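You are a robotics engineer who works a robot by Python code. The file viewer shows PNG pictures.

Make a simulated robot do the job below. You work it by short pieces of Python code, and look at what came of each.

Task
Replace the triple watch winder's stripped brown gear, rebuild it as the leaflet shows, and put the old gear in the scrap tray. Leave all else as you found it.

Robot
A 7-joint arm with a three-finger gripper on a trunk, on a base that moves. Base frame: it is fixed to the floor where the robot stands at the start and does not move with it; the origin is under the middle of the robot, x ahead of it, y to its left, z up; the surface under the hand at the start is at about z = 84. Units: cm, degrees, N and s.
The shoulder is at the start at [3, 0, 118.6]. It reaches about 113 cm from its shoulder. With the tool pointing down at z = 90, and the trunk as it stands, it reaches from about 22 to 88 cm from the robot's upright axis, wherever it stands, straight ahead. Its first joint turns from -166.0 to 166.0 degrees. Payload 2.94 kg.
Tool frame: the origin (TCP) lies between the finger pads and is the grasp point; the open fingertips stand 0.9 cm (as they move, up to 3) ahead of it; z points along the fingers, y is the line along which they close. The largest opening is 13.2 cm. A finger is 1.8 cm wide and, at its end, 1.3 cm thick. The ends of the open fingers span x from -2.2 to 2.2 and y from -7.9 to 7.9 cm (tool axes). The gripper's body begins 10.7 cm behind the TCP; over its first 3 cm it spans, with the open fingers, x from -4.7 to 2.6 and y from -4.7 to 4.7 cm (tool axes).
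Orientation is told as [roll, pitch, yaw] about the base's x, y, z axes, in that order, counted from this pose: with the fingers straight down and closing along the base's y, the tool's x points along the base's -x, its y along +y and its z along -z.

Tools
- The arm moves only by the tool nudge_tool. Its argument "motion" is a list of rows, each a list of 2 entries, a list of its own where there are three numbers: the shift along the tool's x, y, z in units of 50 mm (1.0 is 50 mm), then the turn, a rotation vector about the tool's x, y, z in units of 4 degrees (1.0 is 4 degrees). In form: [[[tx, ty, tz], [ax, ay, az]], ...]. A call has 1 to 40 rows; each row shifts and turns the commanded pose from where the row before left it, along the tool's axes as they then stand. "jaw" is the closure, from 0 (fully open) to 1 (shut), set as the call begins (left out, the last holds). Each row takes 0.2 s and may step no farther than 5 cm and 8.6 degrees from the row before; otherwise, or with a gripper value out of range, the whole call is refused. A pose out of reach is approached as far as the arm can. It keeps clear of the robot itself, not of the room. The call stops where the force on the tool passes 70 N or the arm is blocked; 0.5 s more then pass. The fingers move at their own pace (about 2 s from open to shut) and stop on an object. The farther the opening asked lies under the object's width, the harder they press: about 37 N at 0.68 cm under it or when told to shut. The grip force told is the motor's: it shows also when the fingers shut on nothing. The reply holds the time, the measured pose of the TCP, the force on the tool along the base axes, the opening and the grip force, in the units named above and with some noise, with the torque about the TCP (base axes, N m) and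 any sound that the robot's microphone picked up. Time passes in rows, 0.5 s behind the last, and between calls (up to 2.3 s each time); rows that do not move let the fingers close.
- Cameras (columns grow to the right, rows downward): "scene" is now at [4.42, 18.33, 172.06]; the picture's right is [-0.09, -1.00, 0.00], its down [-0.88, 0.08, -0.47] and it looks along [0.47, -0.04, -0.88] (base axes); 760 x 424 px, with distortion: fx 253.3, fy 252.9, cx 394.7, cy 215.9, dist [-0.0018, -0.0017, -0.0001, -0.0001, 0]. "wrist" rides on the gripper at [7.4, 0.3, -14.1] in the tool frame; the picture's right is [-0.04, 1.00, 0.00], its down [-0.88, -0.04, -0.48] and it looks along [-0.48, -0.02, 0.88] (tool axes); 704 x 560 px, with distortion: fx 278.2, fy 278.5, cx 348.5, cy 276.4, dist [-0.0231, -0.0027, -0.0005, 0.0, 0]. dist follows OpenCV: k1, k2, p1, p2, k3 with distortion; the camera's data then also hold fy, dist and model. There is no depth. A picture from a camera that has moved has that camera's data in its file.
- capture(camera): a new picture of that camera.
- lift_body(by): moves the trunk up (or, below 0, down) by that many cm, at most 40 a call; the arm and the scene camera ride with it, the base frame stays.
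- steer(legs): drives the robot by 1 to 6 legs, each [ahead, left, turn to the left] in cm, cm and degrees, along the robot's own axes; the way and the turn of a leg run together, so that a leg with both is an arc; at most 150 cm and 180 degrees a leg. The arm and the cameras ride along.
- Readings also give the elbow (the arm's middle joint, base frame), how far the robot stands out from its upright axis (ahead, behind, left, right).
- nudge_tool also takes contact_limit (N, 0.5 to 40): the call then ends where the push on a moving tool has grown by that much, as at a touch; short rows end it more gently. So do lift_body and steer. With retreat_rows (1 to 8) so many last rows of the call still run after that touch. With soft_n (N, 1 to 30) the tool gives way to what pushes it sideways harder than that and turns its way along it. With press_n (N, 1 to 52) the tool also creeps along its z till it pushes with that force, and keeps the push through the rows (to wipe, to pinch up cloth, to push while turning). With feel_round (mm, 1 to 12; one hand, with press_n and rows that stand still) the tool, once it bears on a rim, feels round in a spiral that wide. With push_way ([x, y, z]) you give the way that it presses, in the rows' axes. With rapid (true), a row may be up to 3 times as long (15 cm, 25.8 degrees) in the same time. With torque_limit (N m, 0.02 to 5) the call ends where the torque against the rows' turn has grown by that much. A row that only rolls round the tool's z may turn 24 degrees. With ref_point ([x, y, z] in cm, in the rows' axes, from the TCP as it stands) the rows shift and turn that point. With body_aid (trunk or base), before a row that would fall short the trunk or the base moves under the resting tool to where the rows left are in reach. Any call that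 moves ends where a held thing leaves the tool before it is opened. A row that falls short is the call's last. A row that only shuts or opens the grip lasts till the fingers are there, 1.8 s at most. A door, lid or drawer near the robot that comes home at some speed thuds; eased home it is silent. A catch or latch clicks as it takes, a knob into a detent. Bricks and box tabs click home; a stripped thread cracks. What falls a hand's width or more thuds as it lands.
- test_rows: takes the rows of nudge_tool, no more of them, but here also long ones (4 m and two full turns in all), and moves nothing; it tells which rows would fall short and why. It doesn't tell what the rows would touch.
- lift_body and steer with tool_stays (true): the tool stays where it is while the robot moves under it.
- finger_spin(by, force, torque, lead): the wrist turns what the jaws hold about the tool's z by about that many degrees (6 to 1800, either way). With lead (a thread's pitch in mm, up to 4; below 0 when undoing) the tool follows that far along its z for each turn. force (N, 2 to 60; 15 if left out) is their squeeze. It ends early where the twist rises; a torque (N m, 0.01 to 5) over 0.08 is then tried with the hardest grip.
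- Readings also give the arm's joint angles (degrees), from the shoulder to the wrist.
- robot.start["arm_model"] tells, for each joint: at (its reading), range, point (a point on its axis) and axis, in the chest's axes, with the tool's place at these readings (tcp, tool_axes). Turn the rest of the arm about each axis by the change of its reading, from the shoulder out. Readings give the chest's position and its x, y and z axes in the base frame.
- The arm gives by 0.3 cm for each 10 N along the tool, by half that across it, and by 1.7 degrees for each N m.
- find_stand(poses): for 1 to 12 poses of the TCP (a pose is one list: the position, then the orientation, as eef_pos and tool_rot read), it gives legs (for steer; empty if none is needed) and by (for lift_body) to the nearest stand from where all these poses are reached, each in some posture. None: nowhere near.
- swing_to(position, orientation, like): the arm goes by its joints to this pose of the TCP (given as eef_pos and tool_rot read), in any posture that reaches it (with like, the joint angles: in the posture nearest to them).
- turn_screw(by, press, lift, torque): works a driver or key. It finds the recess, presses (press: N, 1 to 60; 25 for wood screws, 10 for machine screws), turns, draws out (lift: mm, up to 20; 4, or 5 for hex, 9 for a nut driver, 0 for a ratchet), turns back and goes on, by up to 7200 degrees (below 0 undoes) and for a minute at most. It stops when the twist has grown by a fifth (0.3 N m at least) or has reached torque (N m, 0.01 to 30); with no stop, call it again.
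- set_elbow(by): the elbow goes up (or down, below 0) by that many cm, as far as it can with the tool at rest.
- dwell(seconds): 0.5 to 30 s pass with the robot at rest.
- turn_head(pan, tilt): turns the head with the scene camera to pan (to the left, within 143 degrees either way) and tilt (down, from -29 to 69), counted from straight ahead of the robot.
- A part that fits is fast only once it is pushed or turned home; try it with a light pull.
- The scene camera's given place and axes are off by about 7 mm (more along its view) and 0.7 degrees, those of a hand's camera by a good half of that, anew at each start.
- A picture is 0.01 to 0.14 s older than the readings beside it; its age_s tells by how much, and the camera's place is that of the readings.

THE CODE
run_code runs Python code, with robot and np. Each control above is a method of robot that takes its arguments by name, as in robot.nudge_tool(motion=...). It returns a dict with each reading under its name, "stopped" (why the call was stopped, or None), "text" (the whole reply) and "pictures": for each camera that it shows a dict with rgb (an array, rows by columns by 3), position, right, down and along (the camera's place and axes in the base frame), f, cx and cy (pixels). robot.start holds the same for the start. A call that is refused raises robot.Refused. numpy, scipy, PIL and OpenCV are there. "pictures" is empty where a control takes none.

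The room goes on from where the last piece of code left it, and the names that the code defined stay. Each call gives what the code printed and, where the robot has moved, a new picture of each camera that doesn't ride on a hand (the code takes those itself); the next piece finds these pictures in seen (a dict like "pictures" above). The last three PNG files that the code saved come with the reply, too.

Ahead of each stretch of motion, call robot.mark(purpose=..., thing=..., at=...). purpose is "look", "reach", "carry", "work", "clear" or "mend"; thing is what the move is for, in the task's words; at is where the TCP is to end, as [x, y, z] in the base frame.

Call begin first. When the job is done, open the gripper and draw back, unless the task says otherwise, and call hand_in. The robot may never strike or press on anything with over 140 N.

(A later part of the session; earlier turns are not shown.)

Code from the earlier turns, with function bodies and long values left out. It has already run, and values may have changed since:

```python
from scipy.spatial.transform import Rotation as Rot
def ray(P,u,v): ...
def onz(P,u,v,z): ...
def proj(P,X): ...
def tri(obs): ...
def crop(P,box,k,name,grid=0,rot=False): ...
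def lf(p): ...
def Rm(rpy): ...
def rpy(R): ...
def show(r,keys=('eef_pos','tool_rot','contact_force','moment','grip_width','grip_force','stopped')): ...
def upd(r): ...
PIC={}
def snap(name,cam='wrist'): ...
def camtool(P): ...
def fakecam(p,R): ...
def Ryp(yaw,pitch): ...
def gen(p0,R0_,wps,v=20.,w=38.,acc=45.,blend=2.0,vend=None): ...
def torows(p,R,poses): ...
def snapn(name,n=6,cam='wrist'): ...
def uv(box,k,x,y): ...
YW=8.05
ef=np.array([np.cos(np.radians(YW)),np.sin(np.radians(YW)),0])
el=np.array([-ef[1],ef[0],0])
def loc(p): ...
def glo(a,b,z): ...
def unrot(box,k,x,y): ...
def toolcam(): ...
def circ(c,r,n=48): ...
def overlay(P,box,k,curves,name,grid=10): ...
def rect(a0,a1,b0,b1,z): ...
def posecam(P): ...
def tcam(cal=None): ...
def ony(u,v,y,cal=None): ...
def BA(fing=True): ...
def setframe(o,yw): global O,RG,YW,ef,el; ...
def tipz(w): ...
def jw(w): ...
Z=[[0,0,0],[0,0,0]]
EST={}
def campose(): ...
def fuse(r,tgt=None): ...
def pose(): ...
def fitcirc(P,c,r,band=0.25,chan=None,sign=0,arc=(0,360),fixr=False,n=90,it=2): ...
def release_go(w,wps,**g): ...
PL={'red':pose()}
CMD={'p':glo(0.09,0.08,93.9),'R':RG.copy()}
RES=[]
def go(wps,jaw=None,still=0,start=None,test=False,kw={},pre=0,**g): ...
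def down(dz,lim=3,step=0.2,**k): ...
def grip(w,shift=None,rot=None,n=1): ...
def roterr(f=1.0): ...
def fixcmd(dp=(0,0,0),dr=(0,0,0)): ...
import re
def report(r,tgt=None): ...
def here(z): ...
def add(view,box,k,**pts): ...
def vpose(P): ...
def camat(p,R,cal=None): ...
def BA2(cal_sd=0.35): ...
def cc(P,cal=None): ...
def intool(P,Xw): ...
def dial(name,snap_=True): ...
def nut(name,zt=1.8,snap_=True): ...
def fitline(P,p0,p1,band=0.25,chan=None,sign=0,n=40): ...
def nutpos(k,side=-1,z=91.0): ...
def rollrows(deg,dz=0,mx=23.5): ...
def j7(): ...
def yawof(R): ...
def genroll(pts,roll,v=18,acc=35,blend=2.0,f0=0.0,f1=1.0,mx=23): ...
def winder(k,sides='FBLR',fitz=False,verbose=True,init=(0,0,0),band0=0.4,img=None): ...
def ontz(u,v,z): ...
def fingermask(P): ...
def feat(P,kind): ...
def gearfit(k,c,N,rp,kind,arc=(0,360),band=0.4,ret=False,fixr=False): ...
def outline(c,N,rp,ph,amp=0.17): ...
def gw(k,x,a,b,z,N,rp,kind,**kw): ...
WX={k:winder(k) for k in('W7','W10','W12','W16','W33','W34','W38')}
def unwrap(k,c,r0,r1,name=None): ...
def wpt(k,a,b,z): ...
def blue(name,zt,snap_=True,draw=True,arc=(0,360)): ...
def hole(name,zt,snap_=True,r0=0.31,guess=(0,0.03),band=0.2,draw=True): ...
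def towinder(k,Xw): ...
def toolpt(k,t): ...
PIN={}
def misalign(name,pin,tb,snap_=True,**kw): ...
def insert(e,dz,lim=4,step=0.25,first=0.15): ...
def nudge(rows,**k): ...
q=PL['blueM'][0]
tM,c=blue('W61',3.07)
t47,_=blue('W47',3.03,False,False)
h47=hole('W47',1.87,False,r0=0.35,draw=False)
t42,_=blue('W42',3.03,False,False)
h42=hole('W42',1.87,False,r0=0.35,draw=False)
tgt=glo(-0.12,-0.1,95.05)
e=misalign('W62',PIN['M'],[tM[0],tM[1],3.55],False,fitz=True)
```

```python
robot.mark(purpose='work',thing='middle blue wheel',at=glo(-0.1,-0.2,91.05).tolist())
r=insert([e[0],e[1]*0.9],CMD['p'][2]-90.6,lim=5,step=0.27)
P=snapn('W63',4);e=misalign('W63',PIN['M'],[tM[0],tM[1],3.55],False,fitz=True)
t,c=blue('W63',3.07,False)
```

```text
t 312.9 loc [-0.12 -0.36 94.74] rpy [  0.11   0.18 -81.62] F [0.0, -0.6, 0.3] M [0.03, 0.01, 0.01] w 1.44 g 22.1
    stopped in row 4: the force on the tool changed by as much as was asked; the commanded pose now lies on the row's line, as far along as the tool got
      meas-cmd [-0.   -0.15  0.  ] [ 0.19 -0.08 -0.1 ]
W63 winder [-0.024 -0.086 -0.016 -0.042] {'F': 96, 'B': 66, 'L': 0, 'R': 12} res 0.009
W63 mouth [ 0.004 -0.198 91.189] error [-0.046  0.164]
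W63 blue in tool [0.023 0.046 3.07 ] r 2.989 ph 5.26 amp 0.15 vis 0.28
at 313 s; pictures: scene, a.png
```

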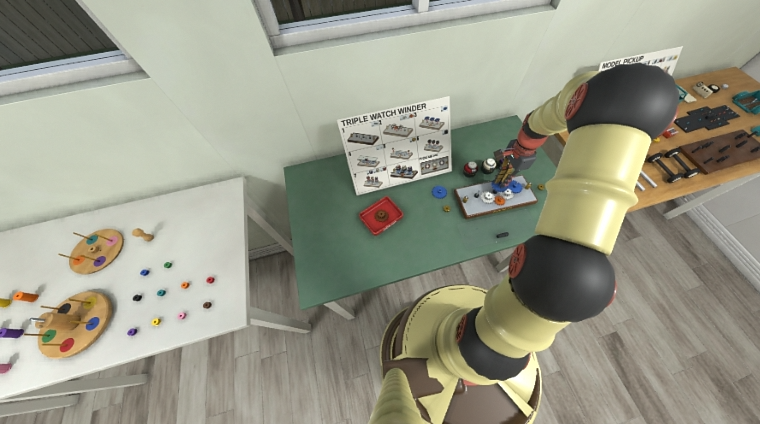

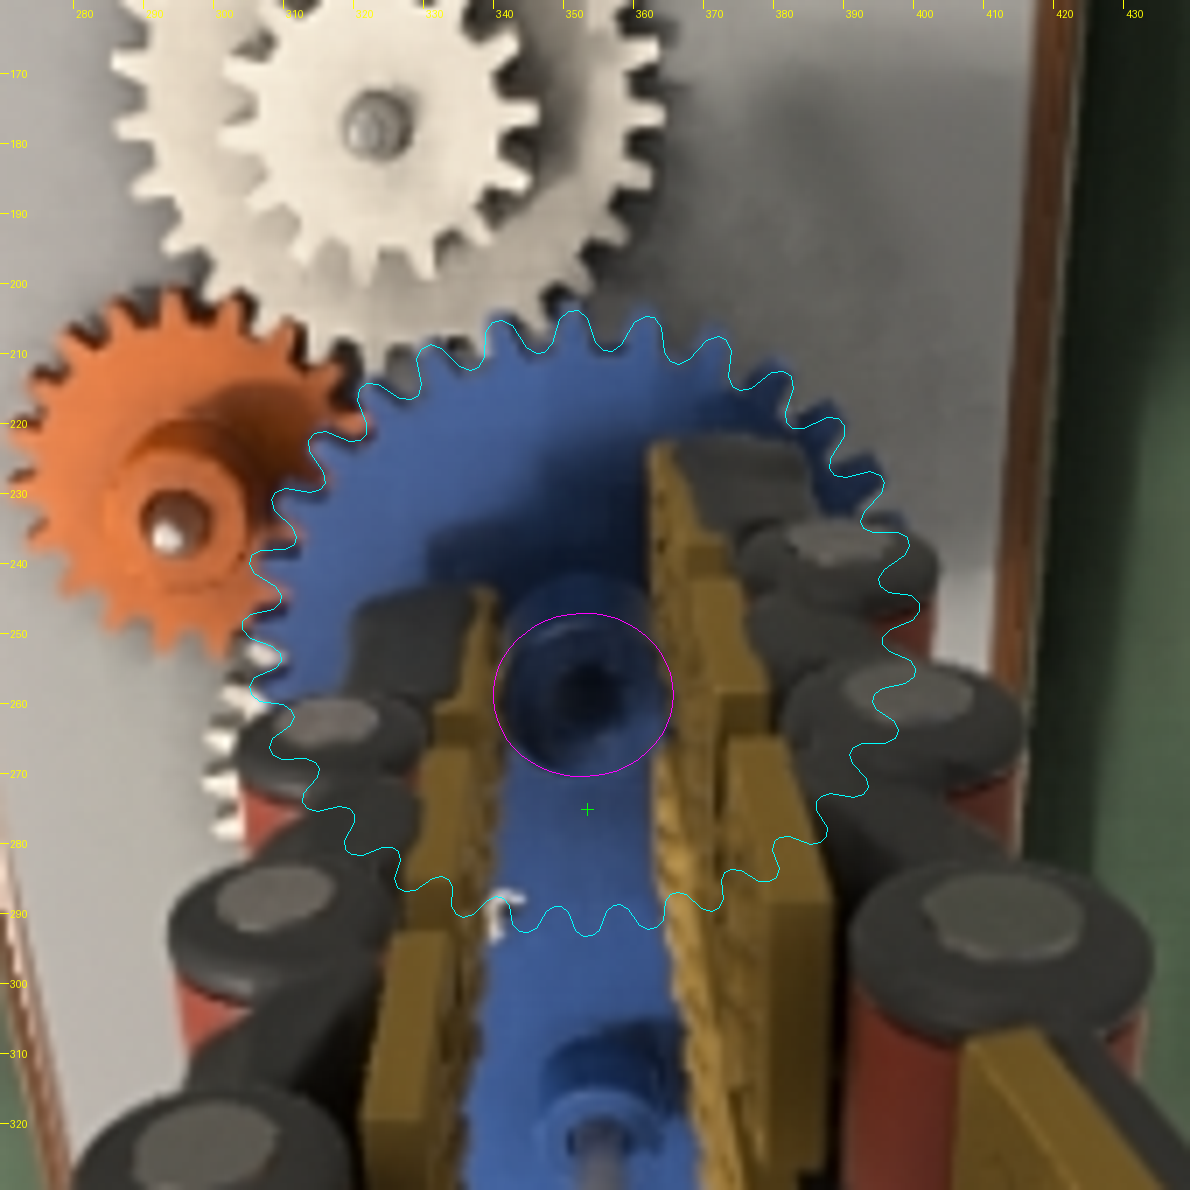

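```python
robot.mark(purpose='mend',thing='middle blue wheel',at=here(94.8).tolist())
def shift(e,dz=0,still=1):
    R=CMD['R'];return nudge([[(R.T@(e[0]*ef+e[1]*el+np.array([0,0,dz]))/5).tolist(),[0,0,0]]]+[Z]*still)
r=shift([-0.035,0.13],0.02)
e=misalign('W64',PIN['M'],[tM[0],tM[1],3.55],True,fitz=True)
```

```text
t 313.5 loc [-0.27 -0.09 94.79] rpy [  0.18   0.19 -81.56] F [0.2, 0.1, -0.7] M [-0.04, -0.01, 0.02] w 1.44 g 21.5
      meas-cmd [-0.12 -0.01  0.03] [ 0.22 -0.15 -0.04]
W64 winder [-0.029 -0.039  0.063  0.016] {'F': 97, 'B': 66, 'L': 0, 'R': 13} res 0.009
W64 mouth [-0.139  0.027 91.242] error [ 0.098 -0.061]
at 314 s; pictures: scene
```

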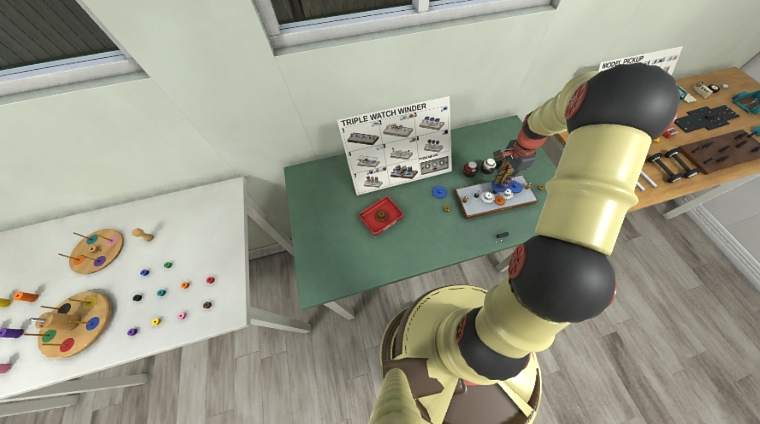

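```python
robot.mark(purpose='work',thing='middle blue wheel',at=glo(-0.1,-0.15,91.05).tolist())
R=CMD['R'];v0=R.T@(0.045*ef-0.035*el+np.array([0,0,-0.05]))/5
steps=[0.08,0.1,0.12,0.15,0.2]+[0.3]*10+[0.2,0.15,0.1]
r=nudge([[v0.tolist(),[0,0,0]]]+[[(R.T@np.array([0,0,-s])/5).tolist(),[0,0,0]] for s in steps],contact_limit=5)
P=snapn('W65',4);e=misalign('W65',PIN['M'],[tM[0],tM[1],3.55],False,fitz=True)
t,c=blue('W65',3.07,False)
```

```text
t 315.3 loc [-0.07 -0.07 94.51] rpy [  0.12   0.39 -81.61] F [-0.5, 2.0, -1.1] M [0.06, 0.08, 0.01] w 1.44 g 21.6
    stopped in row 6: the force on the tool changed by as much as was asked; the commanded pose now lies on the row's line, as far along as the tool got
      meas-cmd [0.04 0.05 0.  ] [ 0.41 -0.07 -0.1 ]
W65 winder [ 0.07  -0.04   0.025 -0.001] {'F': 94, 'B': 66, 'L': 0, 'R': 13} res 0.009
W65 mouth [-0.039  0.062 90.96 ] error [-0.002 -0.096]
W65 blue in tool [ 0.008 -0.01   3.07 ] r 2.976 ph 4.15 amp 0.13 vis 0.29
at 315 s; pictures: scene, a.png
```

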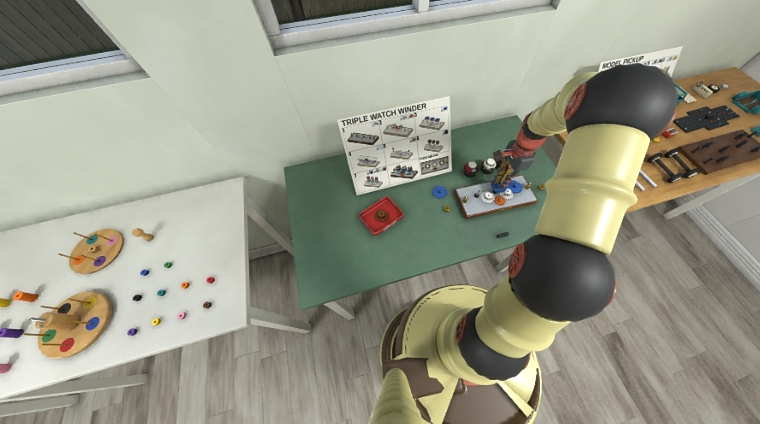

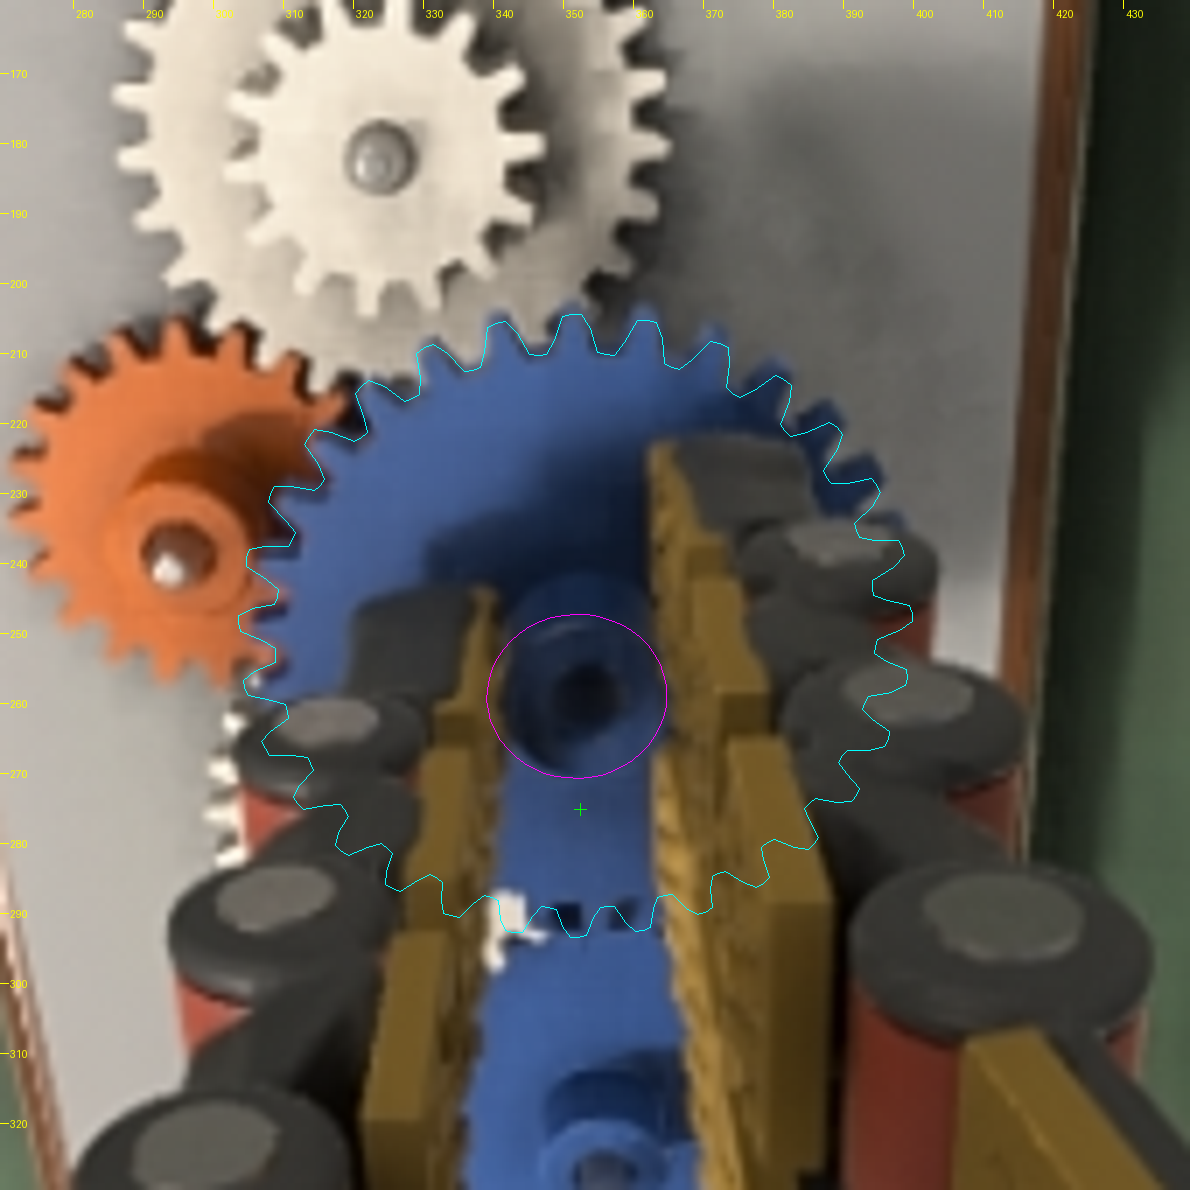

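```python
R=CMD['R'];v0=R.T@(0.0*ef+0.07*el+np.array([0,0,-0.04]))/5
steps=[0.08,0.12,0.15,0.2]+[0.3]*10+[0.2,0.15,0.1]
r=nudge([[v0.tolist(),[0,0,0]]]+[[(R.T@np.array([0,0,-s])/5).tolist(),[0,0,0]] for s in steps],contact_limit=7)
P=snapn('W66',4);e=misalign('W66',PIN['M'],[tM[0],tM[1],3.55],False,fitz=True)
t,c=blue('W66',3.07,False)
```

```text
t 319.3 loc [-0.02 -0.2  91.18] rpy [  0.13   0.26 -81.61] F [-0.4, 0.6, 2.4] M [0.05, 0.0, 0.03] w 1.44 g 21.5
    stopped in row 17: the force on the tool changed by as much as was asked; the commanded pose now lies on the row's line, as far along as the tool got
      meas-cmd [ 0.08 -0.16  0.  ] [ 0.28 -0.09 -0.09]
W66 winder [ 0.084 -0.221 -0.006 -0.006] {'F': 95, 'B': 64, 'L': 0, 'R': 17} res 0.007
W66 mouth [-0.007  0.097 87.626] error [-0.034 -0.131]
W66 blue in tool [0.028 0.03  3.07 ] r 2.941 ph 5.9 amp 0.12 vis 0.36
at 319 s; pictures: scene, a.png
```

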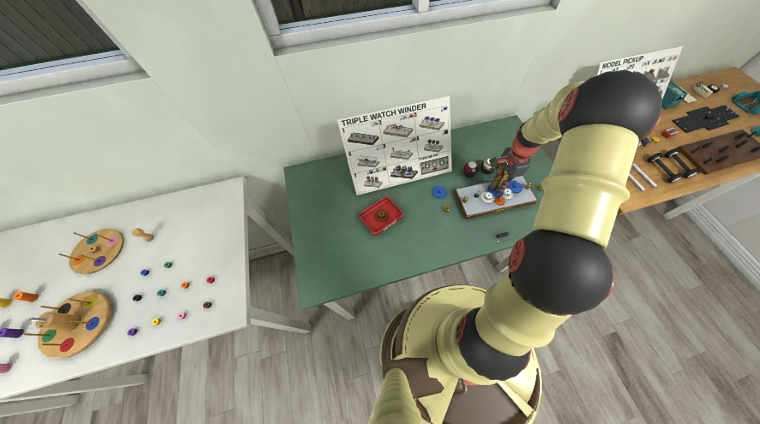

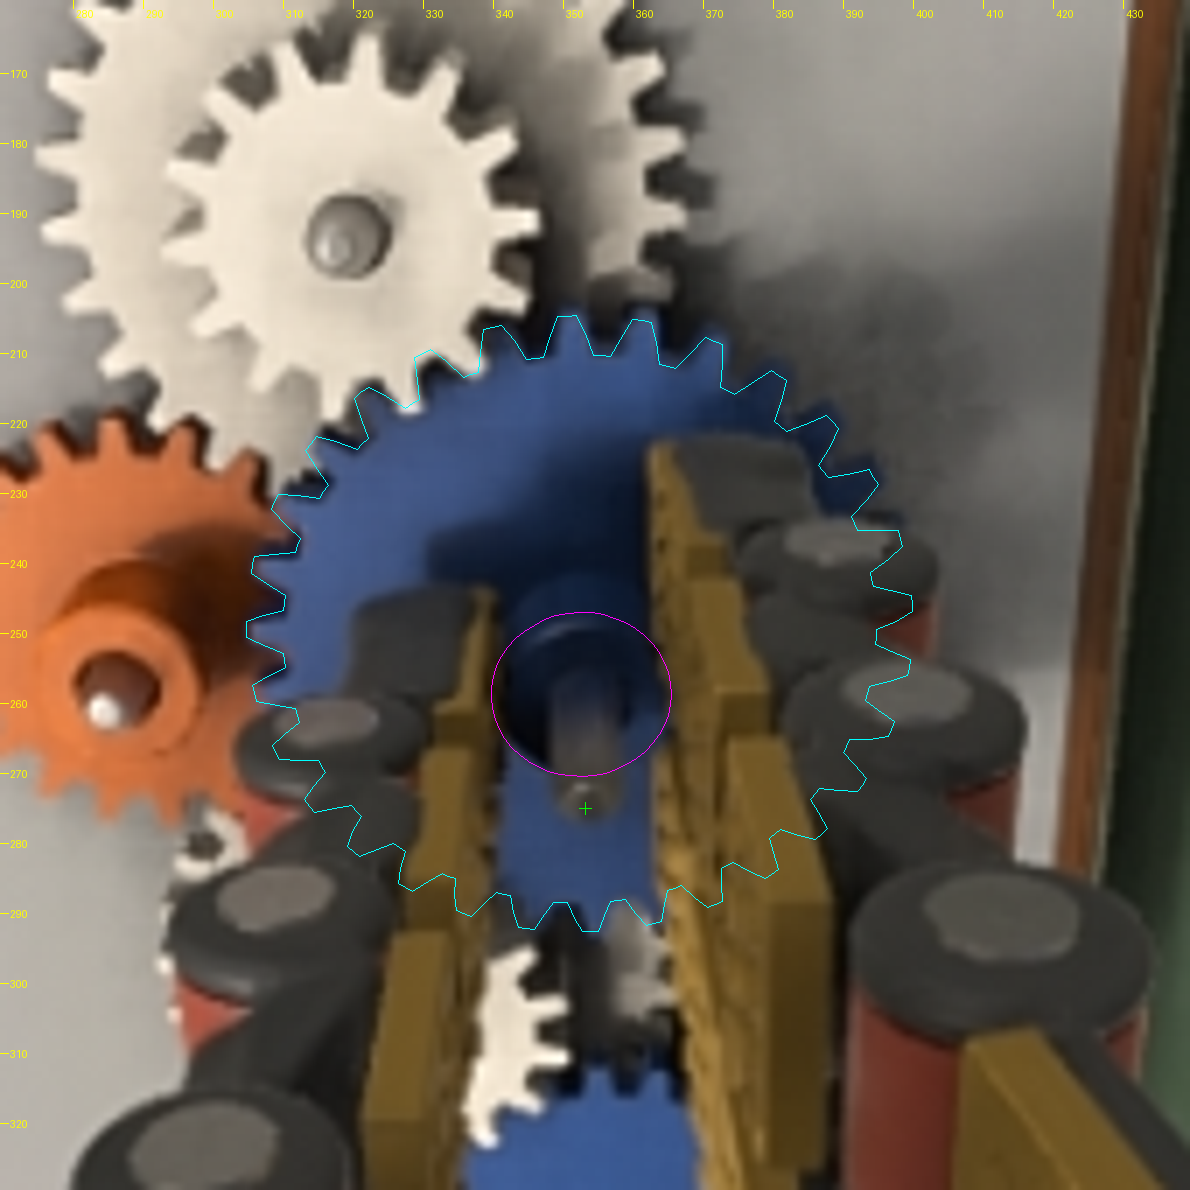

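```python
robot.mark(purpose='clear',thing='middle blue wheel',at=here(95).tolist())
r=grip(2.7,[0,0,-0.12])
q=PL['blueL'][0]+0.0;tgt=np.array([q[0],q[1]-0.1,88.1])
robot.mark(purpose='reach',thing='left blue wheel',at=tgt.tolist())
r=go([here(97),np.array([tgt[0],tgt[1],96]),tgt],v=20,acc=35,still=1)
t,c=blue('W67',EST['p'][2]-84.65)
assert np.hypot(t[0],t[1]-0.1)<0.45
r=grip(0.85,[0.8*(t[0]-0.03),0.8*(t[1]-0.1),EST['p'][2]-87.75],n=2)
tL,c=blue('W68',3.1);hL=hole('W68',1.95,False,r0=0.35,draw=False)
```

```text
t 320.1 loc [-0.05 -0.22 91.17] rpy [  0.09   0.38 -81.65] F [0.6, 0.3, 0.5] M [0.01, -0.01, -0.01] w 2.75 g 0.1
      meas-cmd [ 0.05 -0.18 -0.13] [ 0.39 -0.03 -0.13]
t 323.9 loc [ 6.68 20.7  87.89] rpy [  0.21   0.15 -81.6 ] F [-0.6, 0.0, 0.1] M [-0.04, 0.0, 0.02] w 2.75 g 0.0
      meas-cmd [ 0.14 -0.08 -0.21] [ 0.18 -0.19 -0.08]
W67 blue in tool [0.178 0.013 3.245] r 2.98 ph -5.37 amp 0.15 vis 0.42
t 324.7 loc [ 6.59 20.83 87.77] rpy [  0.07   0.05 -81.61] F [-0.3, 0.1, 0.8] M [-0.01, 0.01, 0.02] w 1.44 g 10.4
    mean force: [0.0, 0.25, -0.1]
      meas-cmd [ 0.12 -0.07 -0.18] [ 0.06 -0.07 -0.09]
W68 blue in tool [0.038 0.111 3.1  ] r 2.977 ph -5.19 amp 0.15 vis 0.36
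W68 hole in tool [0.013 0.062 1.95 ] 0.354 0.017
at 325 s; pictures: scene, a.png
```

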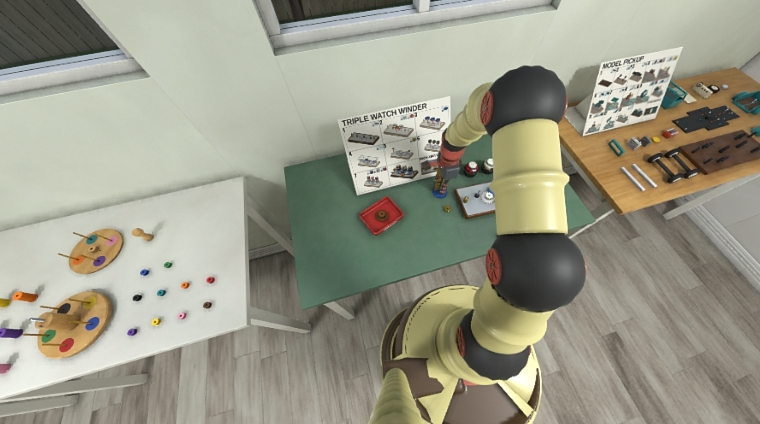

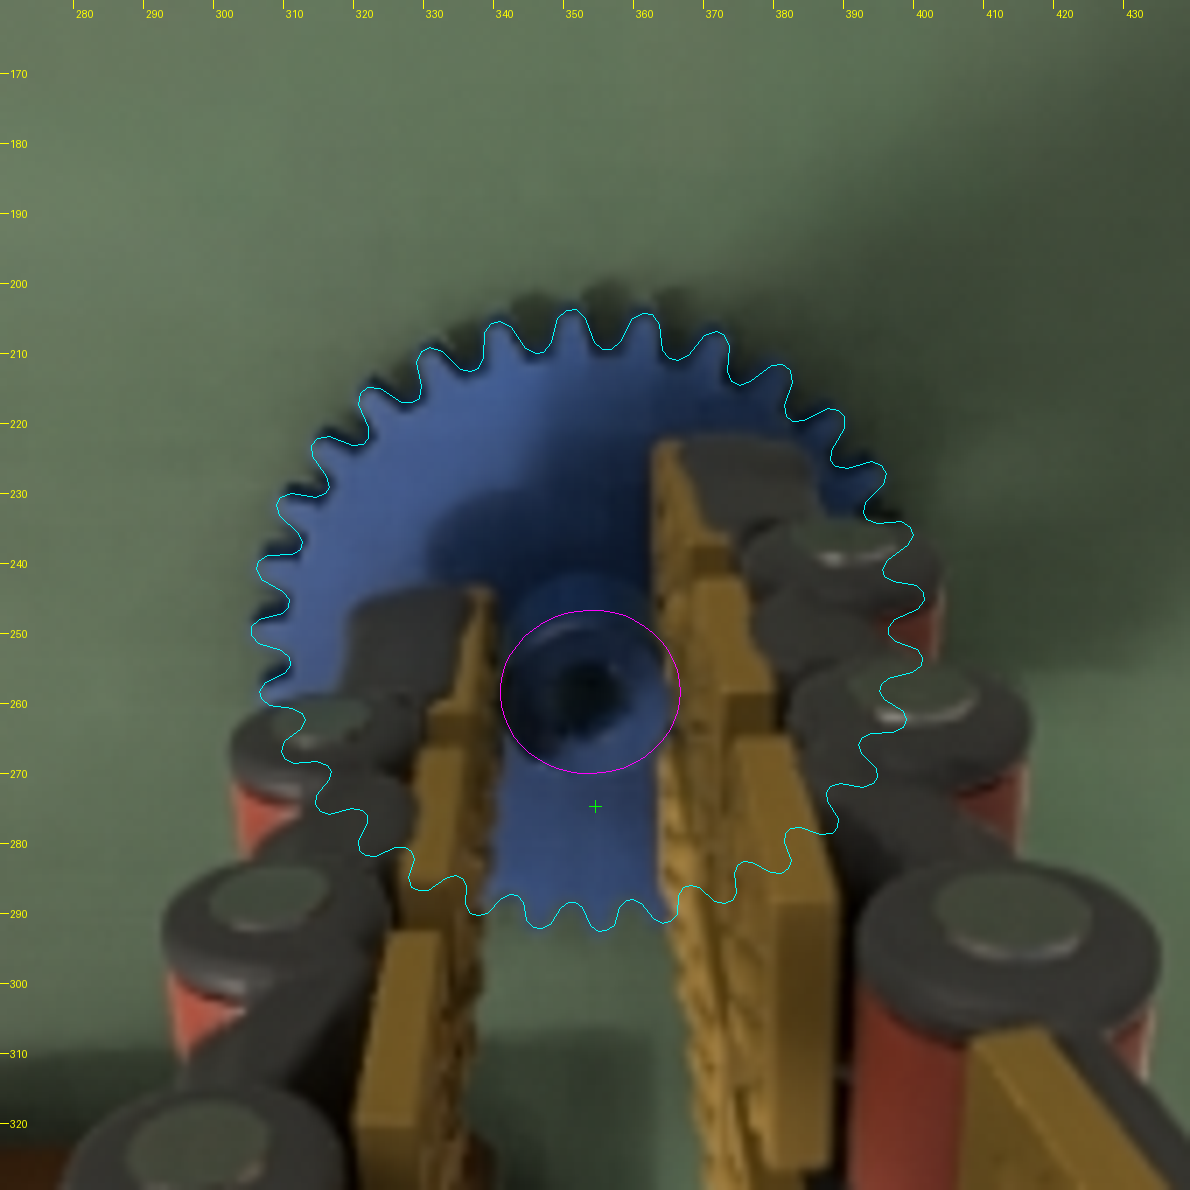

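```python
tL,_=blue('W68',3.03,False,False)
fixcmd((0.06,-0.07,-0.1),(0.12,-0.05,-0.08))
setframe(glo(0.04,-0.07,0)[:2],YW)
robot.mark(purpose='carry',thing='left blue wheel',at=glo(-0.11,8.0,91.05).tolist())
tgt=glo(-0.02-tL[1],8.06-tL[0],95.05)
r=go([here(96.5),tgt+[0,0,2.3],tgt],v=18,acc=30,still=2)
P=snapn('W69',4);t,c=blue('W69',3.03,False,arc=(20,170))
e=misalign('W69',(-0.02,8.06),[tL[0],tL[1],3.55],False,fitz=True)
```

```text
W68 blue in tool [0.069 0.113 3.03 ] r 2.965 ph -5.17 amp 0.15 vis 0.36
t 328.0 loc [-0.12  7.86 95.02] rpy [  0.11   0.01 -81.58] F [-0.5, -0.6, 0.2] M [0.01, -0.01, 0.03] w 1.44 g 22.0
    mean force: [0.24, -0.09, -0.27]
      meas-cmd [ 0.01 -0.13 -0.03] [ 0.02 -0.11 -0.06]
W69 blue in tool [-0.229  0.264  3.03 ] r 3.233 ph -5.08 amp 0.02 vis 0.69
W69 winder [ 0.044  0.065  0.03  -0.077] {'F': 68, 'B': 40, 'L': 48, 'R': 11} res 0.01
W69 mouth [-0.044  7.865 91.47 ] error [0.024 0.195]
at 328 s; pictures: scene, a.png
```

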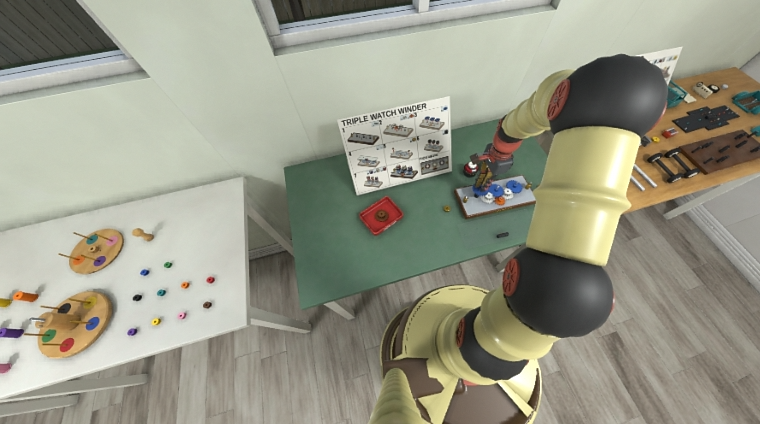

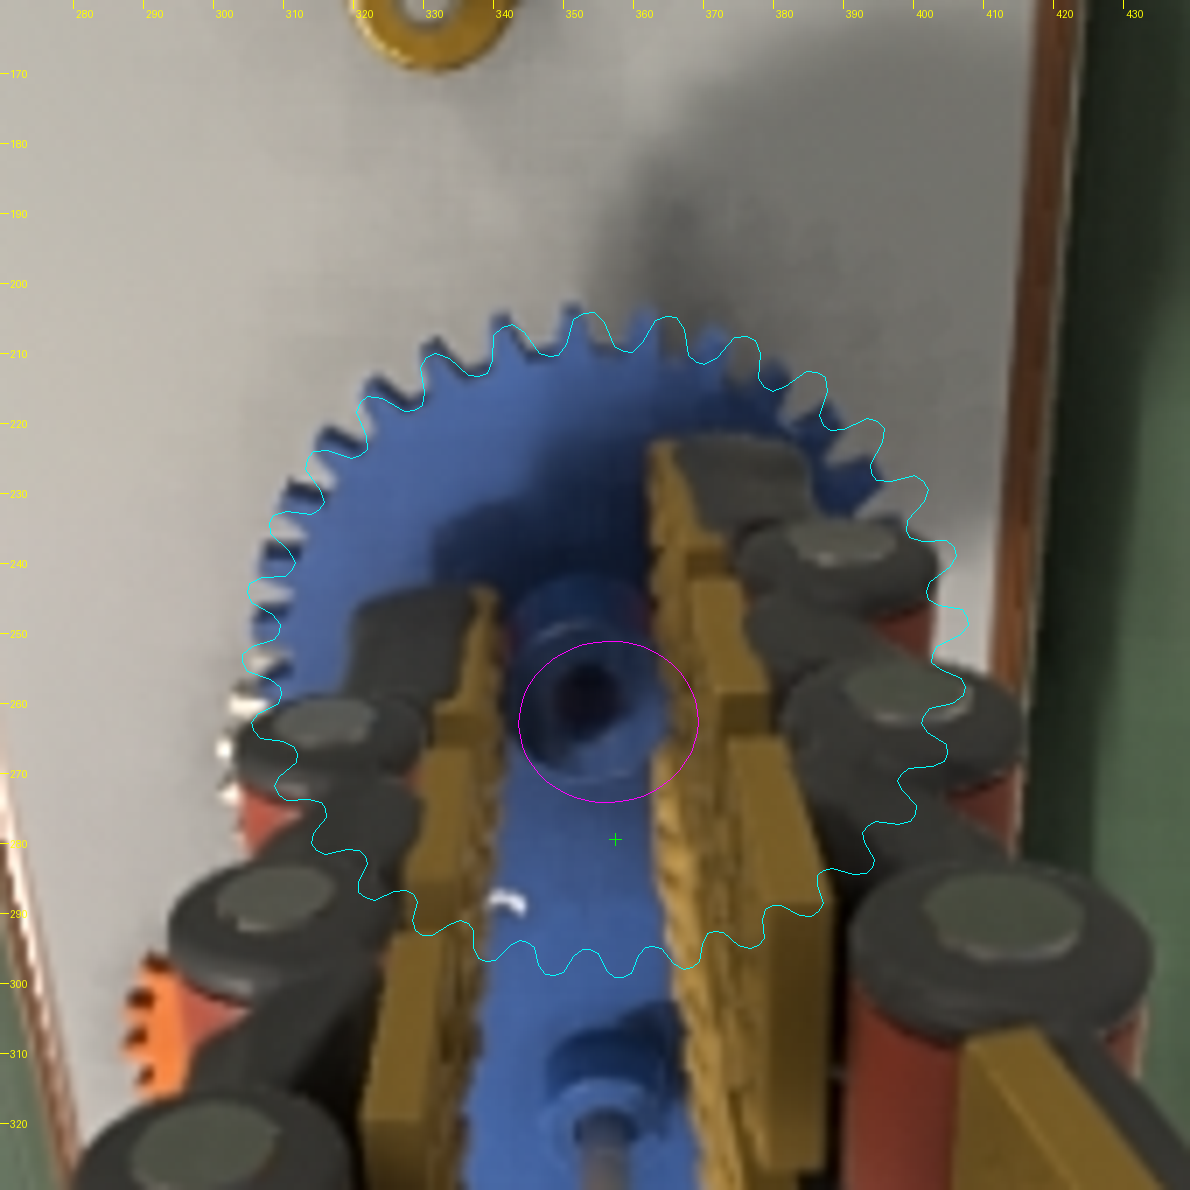

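```python
def seat(e,dz,lim=7,slow=(0.08,0.1,0.1,0.12,0.12,0.15,0.2),fast=0.3):
    R=CMD['R'];v0=R.T@(e[0]*ef+e[1]*el+np.array([0,0,-0.05]))/5
    rest=dz-0.05-sum(slow)-0.45;n=max(int(np.ceil(rest/fast)),0)
    steps=list(slow)+([rest/n]*n if n else [])+[0.2,0.15,0.1]
    return nudge([[v0.tolist(),[0,0,0]]]+[[(R.T@np.array([0,0,-s])/5).tolist(),[0,0,0]] for s in steps],contact_limit=lim)
robot.mark(purpose='work',thing='left blue wheel',at=glo(-0.11,8.1,91.05).tolist())
r=seat([0.02,0.14],CMD['p'][2]-90.7)
P=snapn('W70',4);e=misalign('W70',(-0.02,8.06),[tL[0],tL[1],3.55],False,fitz=True)
t,c=blue('W70',3.03,False)
```

```text
t 332.7 loc [-0.18  8.02 91.24] rpy [  0.12   0.02 -81.56] F [-0.8, 1.3, 3.3] M [0.02, 0.04, 0.02] w 1.44 g 22.5
    stopped in row 21: the force on the tool changed by as much as was asked; the commanded pose now lies on the row's line, as far along as the tool got
      meas-cmd [-0.06 -0.11  0.  ] [ 0.04 -0.11 -0.04]
W70 winder [-0.059 -0.021  0.043  0.004] {'F': 73, 'B': 52, 'L': 48, 'R': 4} res 0.008
W70 mouth [ 0.008  8.114 87.694] error [-0.028 -0.054]
W70 blue in tool [0.058 0.116 3.03 ] r 2.948 ph -5.64 amp 0.15 vis 0.34
at 333 s; pictures: scene, a.png
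```

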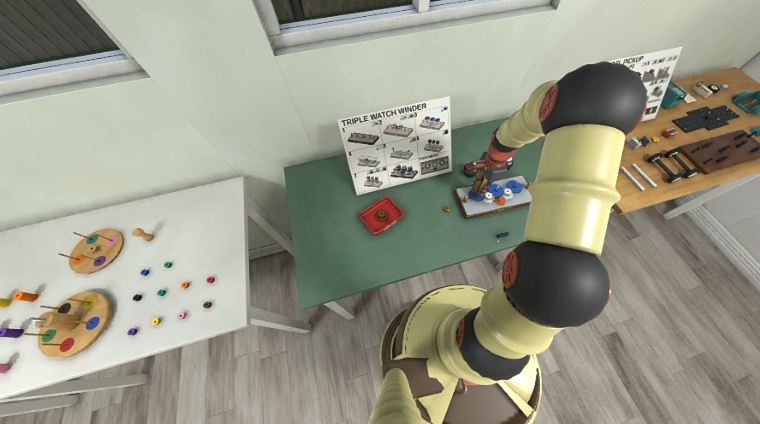

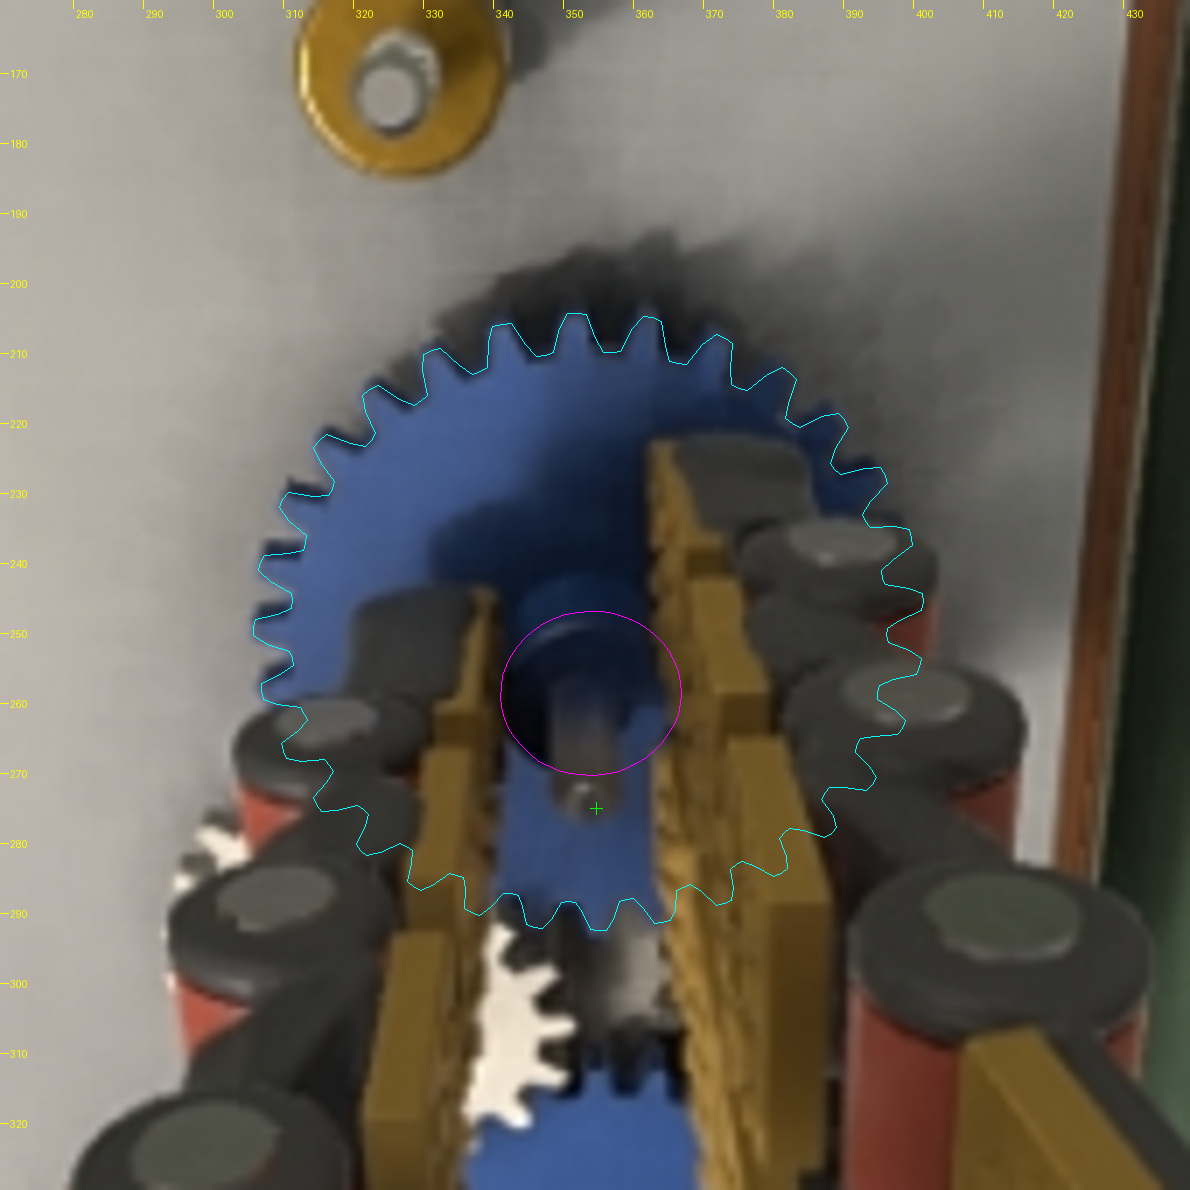

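```python
robot.mark(purpose='clear',thing='left blue wheel',at=here(95).tolist())
r=grip(3.0,[0,0,-0.08])
P=snapn('W71',5)
for k in('W39','W71'):
    x=winder(k,fitz=True);WX[k]=x;gw(k,x,-0.03,8.05,87.95+x[3],30,2.98,'blue');gw(k,x,-0.03,0,87.95+x[3],30,2.98,'blue')
crop(PIC['W39'],(290,190,420,370),6,'a.png',10);crop(P,(290,190,420,370),6,'b.png',10)
```

```text
t 333.6 loc [-0.19  8.1  91.29] rpy [ -0.03   0.11 -81.61] F [0.0, -0.7, 0.3] M [0.0, 0.01, 0.01] w 3.03 g 0.1
      meas-cmd [-0.08 -0.03 -0.03] [ 0.1   0.05 -0.09]
W39 winder [ 0.028  0.066  0.025 -0.02 ] {'F': 72, 'B': 62, 'L': 48, 'R': 5} res 0.011
W39 blue 30 rel [-0.066  8.008] r 2.987 ph 5.93 amp 0.15 vis 0.36 cam [ -0.2  15.6 104.7]
W39 blue 30 rel [-0.037 -0.014] r 2.957 ph 5.88 amp 0.09 vis 0.5 cam [ -0.2  15.6 104.7]
W71 winder [-0.026  0.027 -0.03   0.006] {'F': 74, 'B': 63, 'L': 48, 'R': 3} res 0.009
W71 blue 30 rel [-0.055  7.991] r 2.983 ph -5.85 amp 0.14 vis 0.39 cam [ -0.1  15.5 105. ]
W71 blue 30 rel [-0.019 -0.085] r 2.94 ph -5.44 amp 0.09 vis 0.51 cam [ -0.1  15.5 105. ]
at 334 s; pictures: scene, a.png, b.png
```

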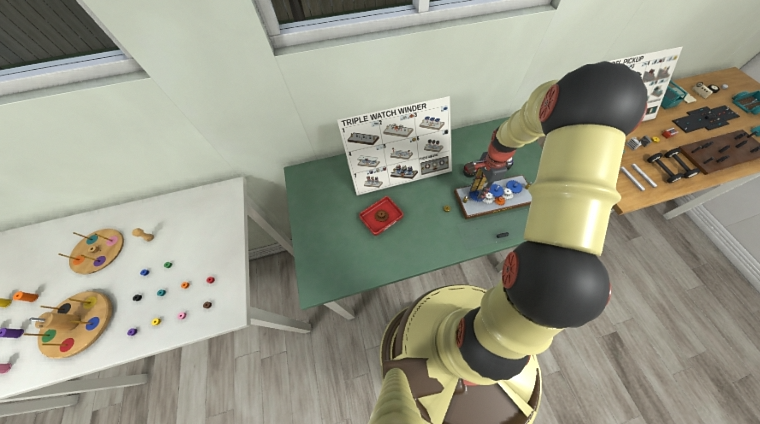

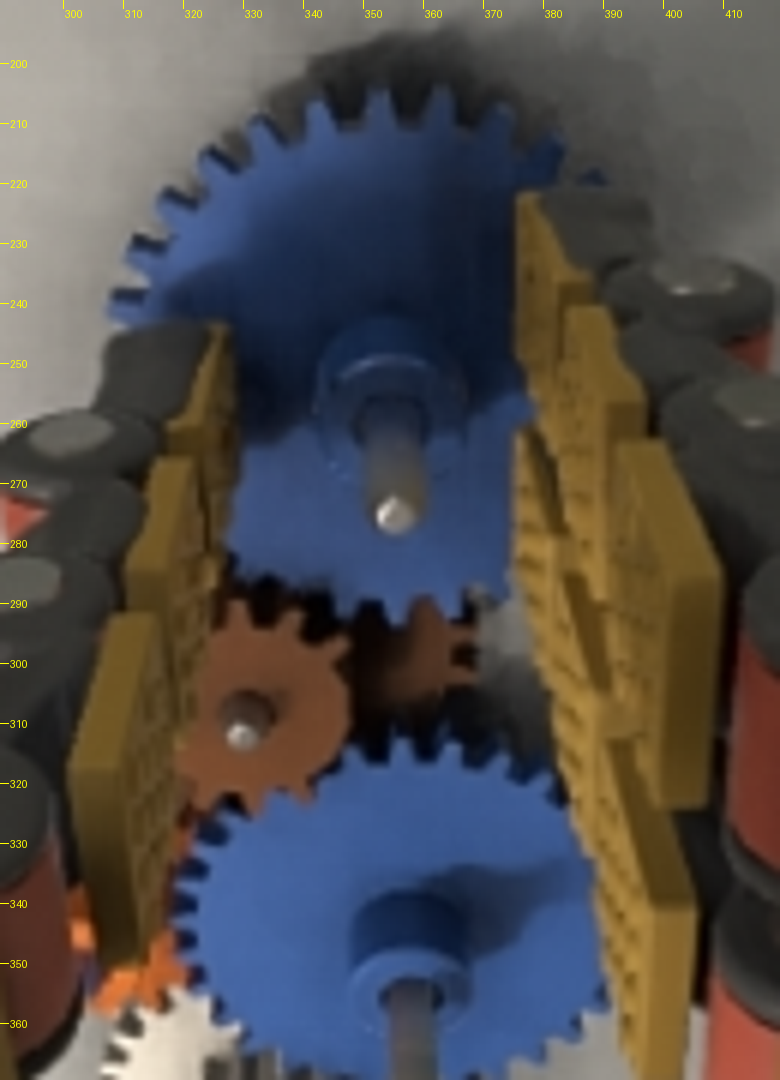

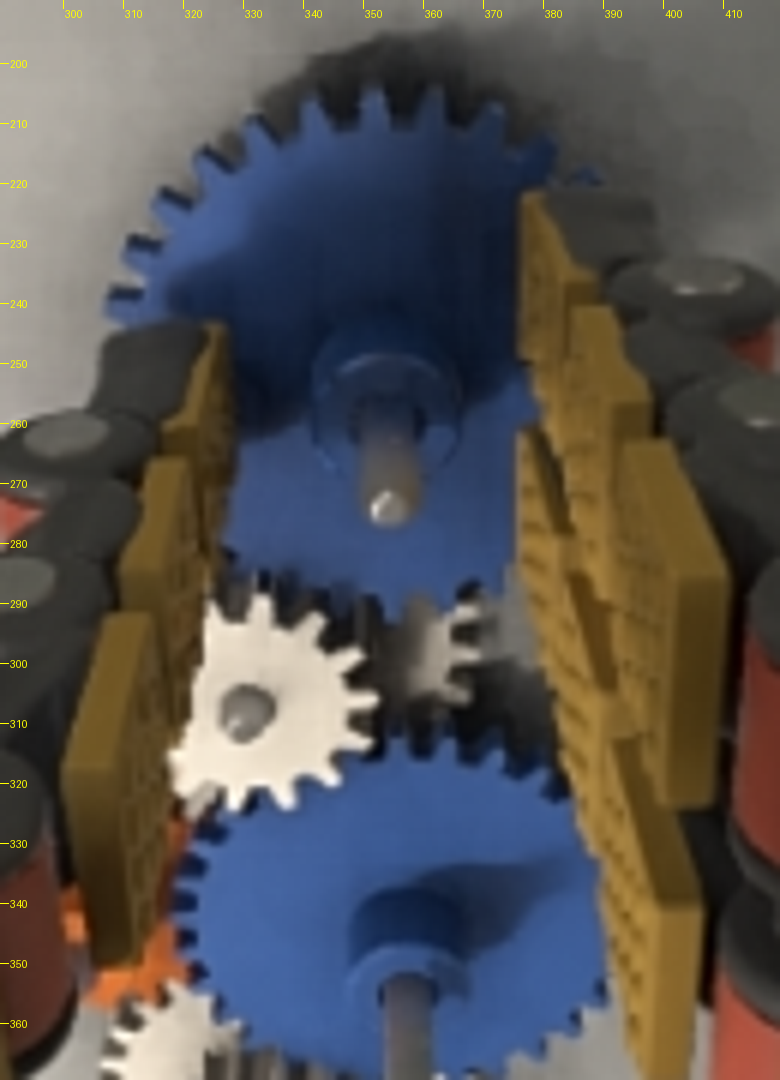

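```python
q=PL['cover'][2][0];tgt=np.array([q[0],q[1],88.0])
robot.mark(purpose='reach',thing='clear cover',at=tgt.tolist())
roll=yawof(CMD['R'])-98.55
rows=genroll([here(97),np.array([q[0],q[1],96]),tgt],roll,f0=0.1,f1=0.93,mx=8.5)+[Z]
print(len(rows),roll)
r=nudge(rows);print(r['joint angles'])
P=snapn('W72',6)
crop(P,(230,80,440,420),4,'a.png',10);crop(PIC['W37'],(230,80,440,420),4,'b.png',10)
```

```text
29 -180.0700000000001
t 339.9 loc [-17.91   4.4   87.95] rpy [-0.11  0.19 98.44] F [0.3, 0.8, -0.2] M [-0.02, 0.0, 0.02] w 3.03 g 0.2
      meas-cmd [-0.07  0.01 -0.05] [-0.17 -0.14 -0.11]
[35.9, 6.5, 44.7, 106.1, -0.1, 22.3, -134.2]
at 340 s; pictures: scene, a.png, b.png
```

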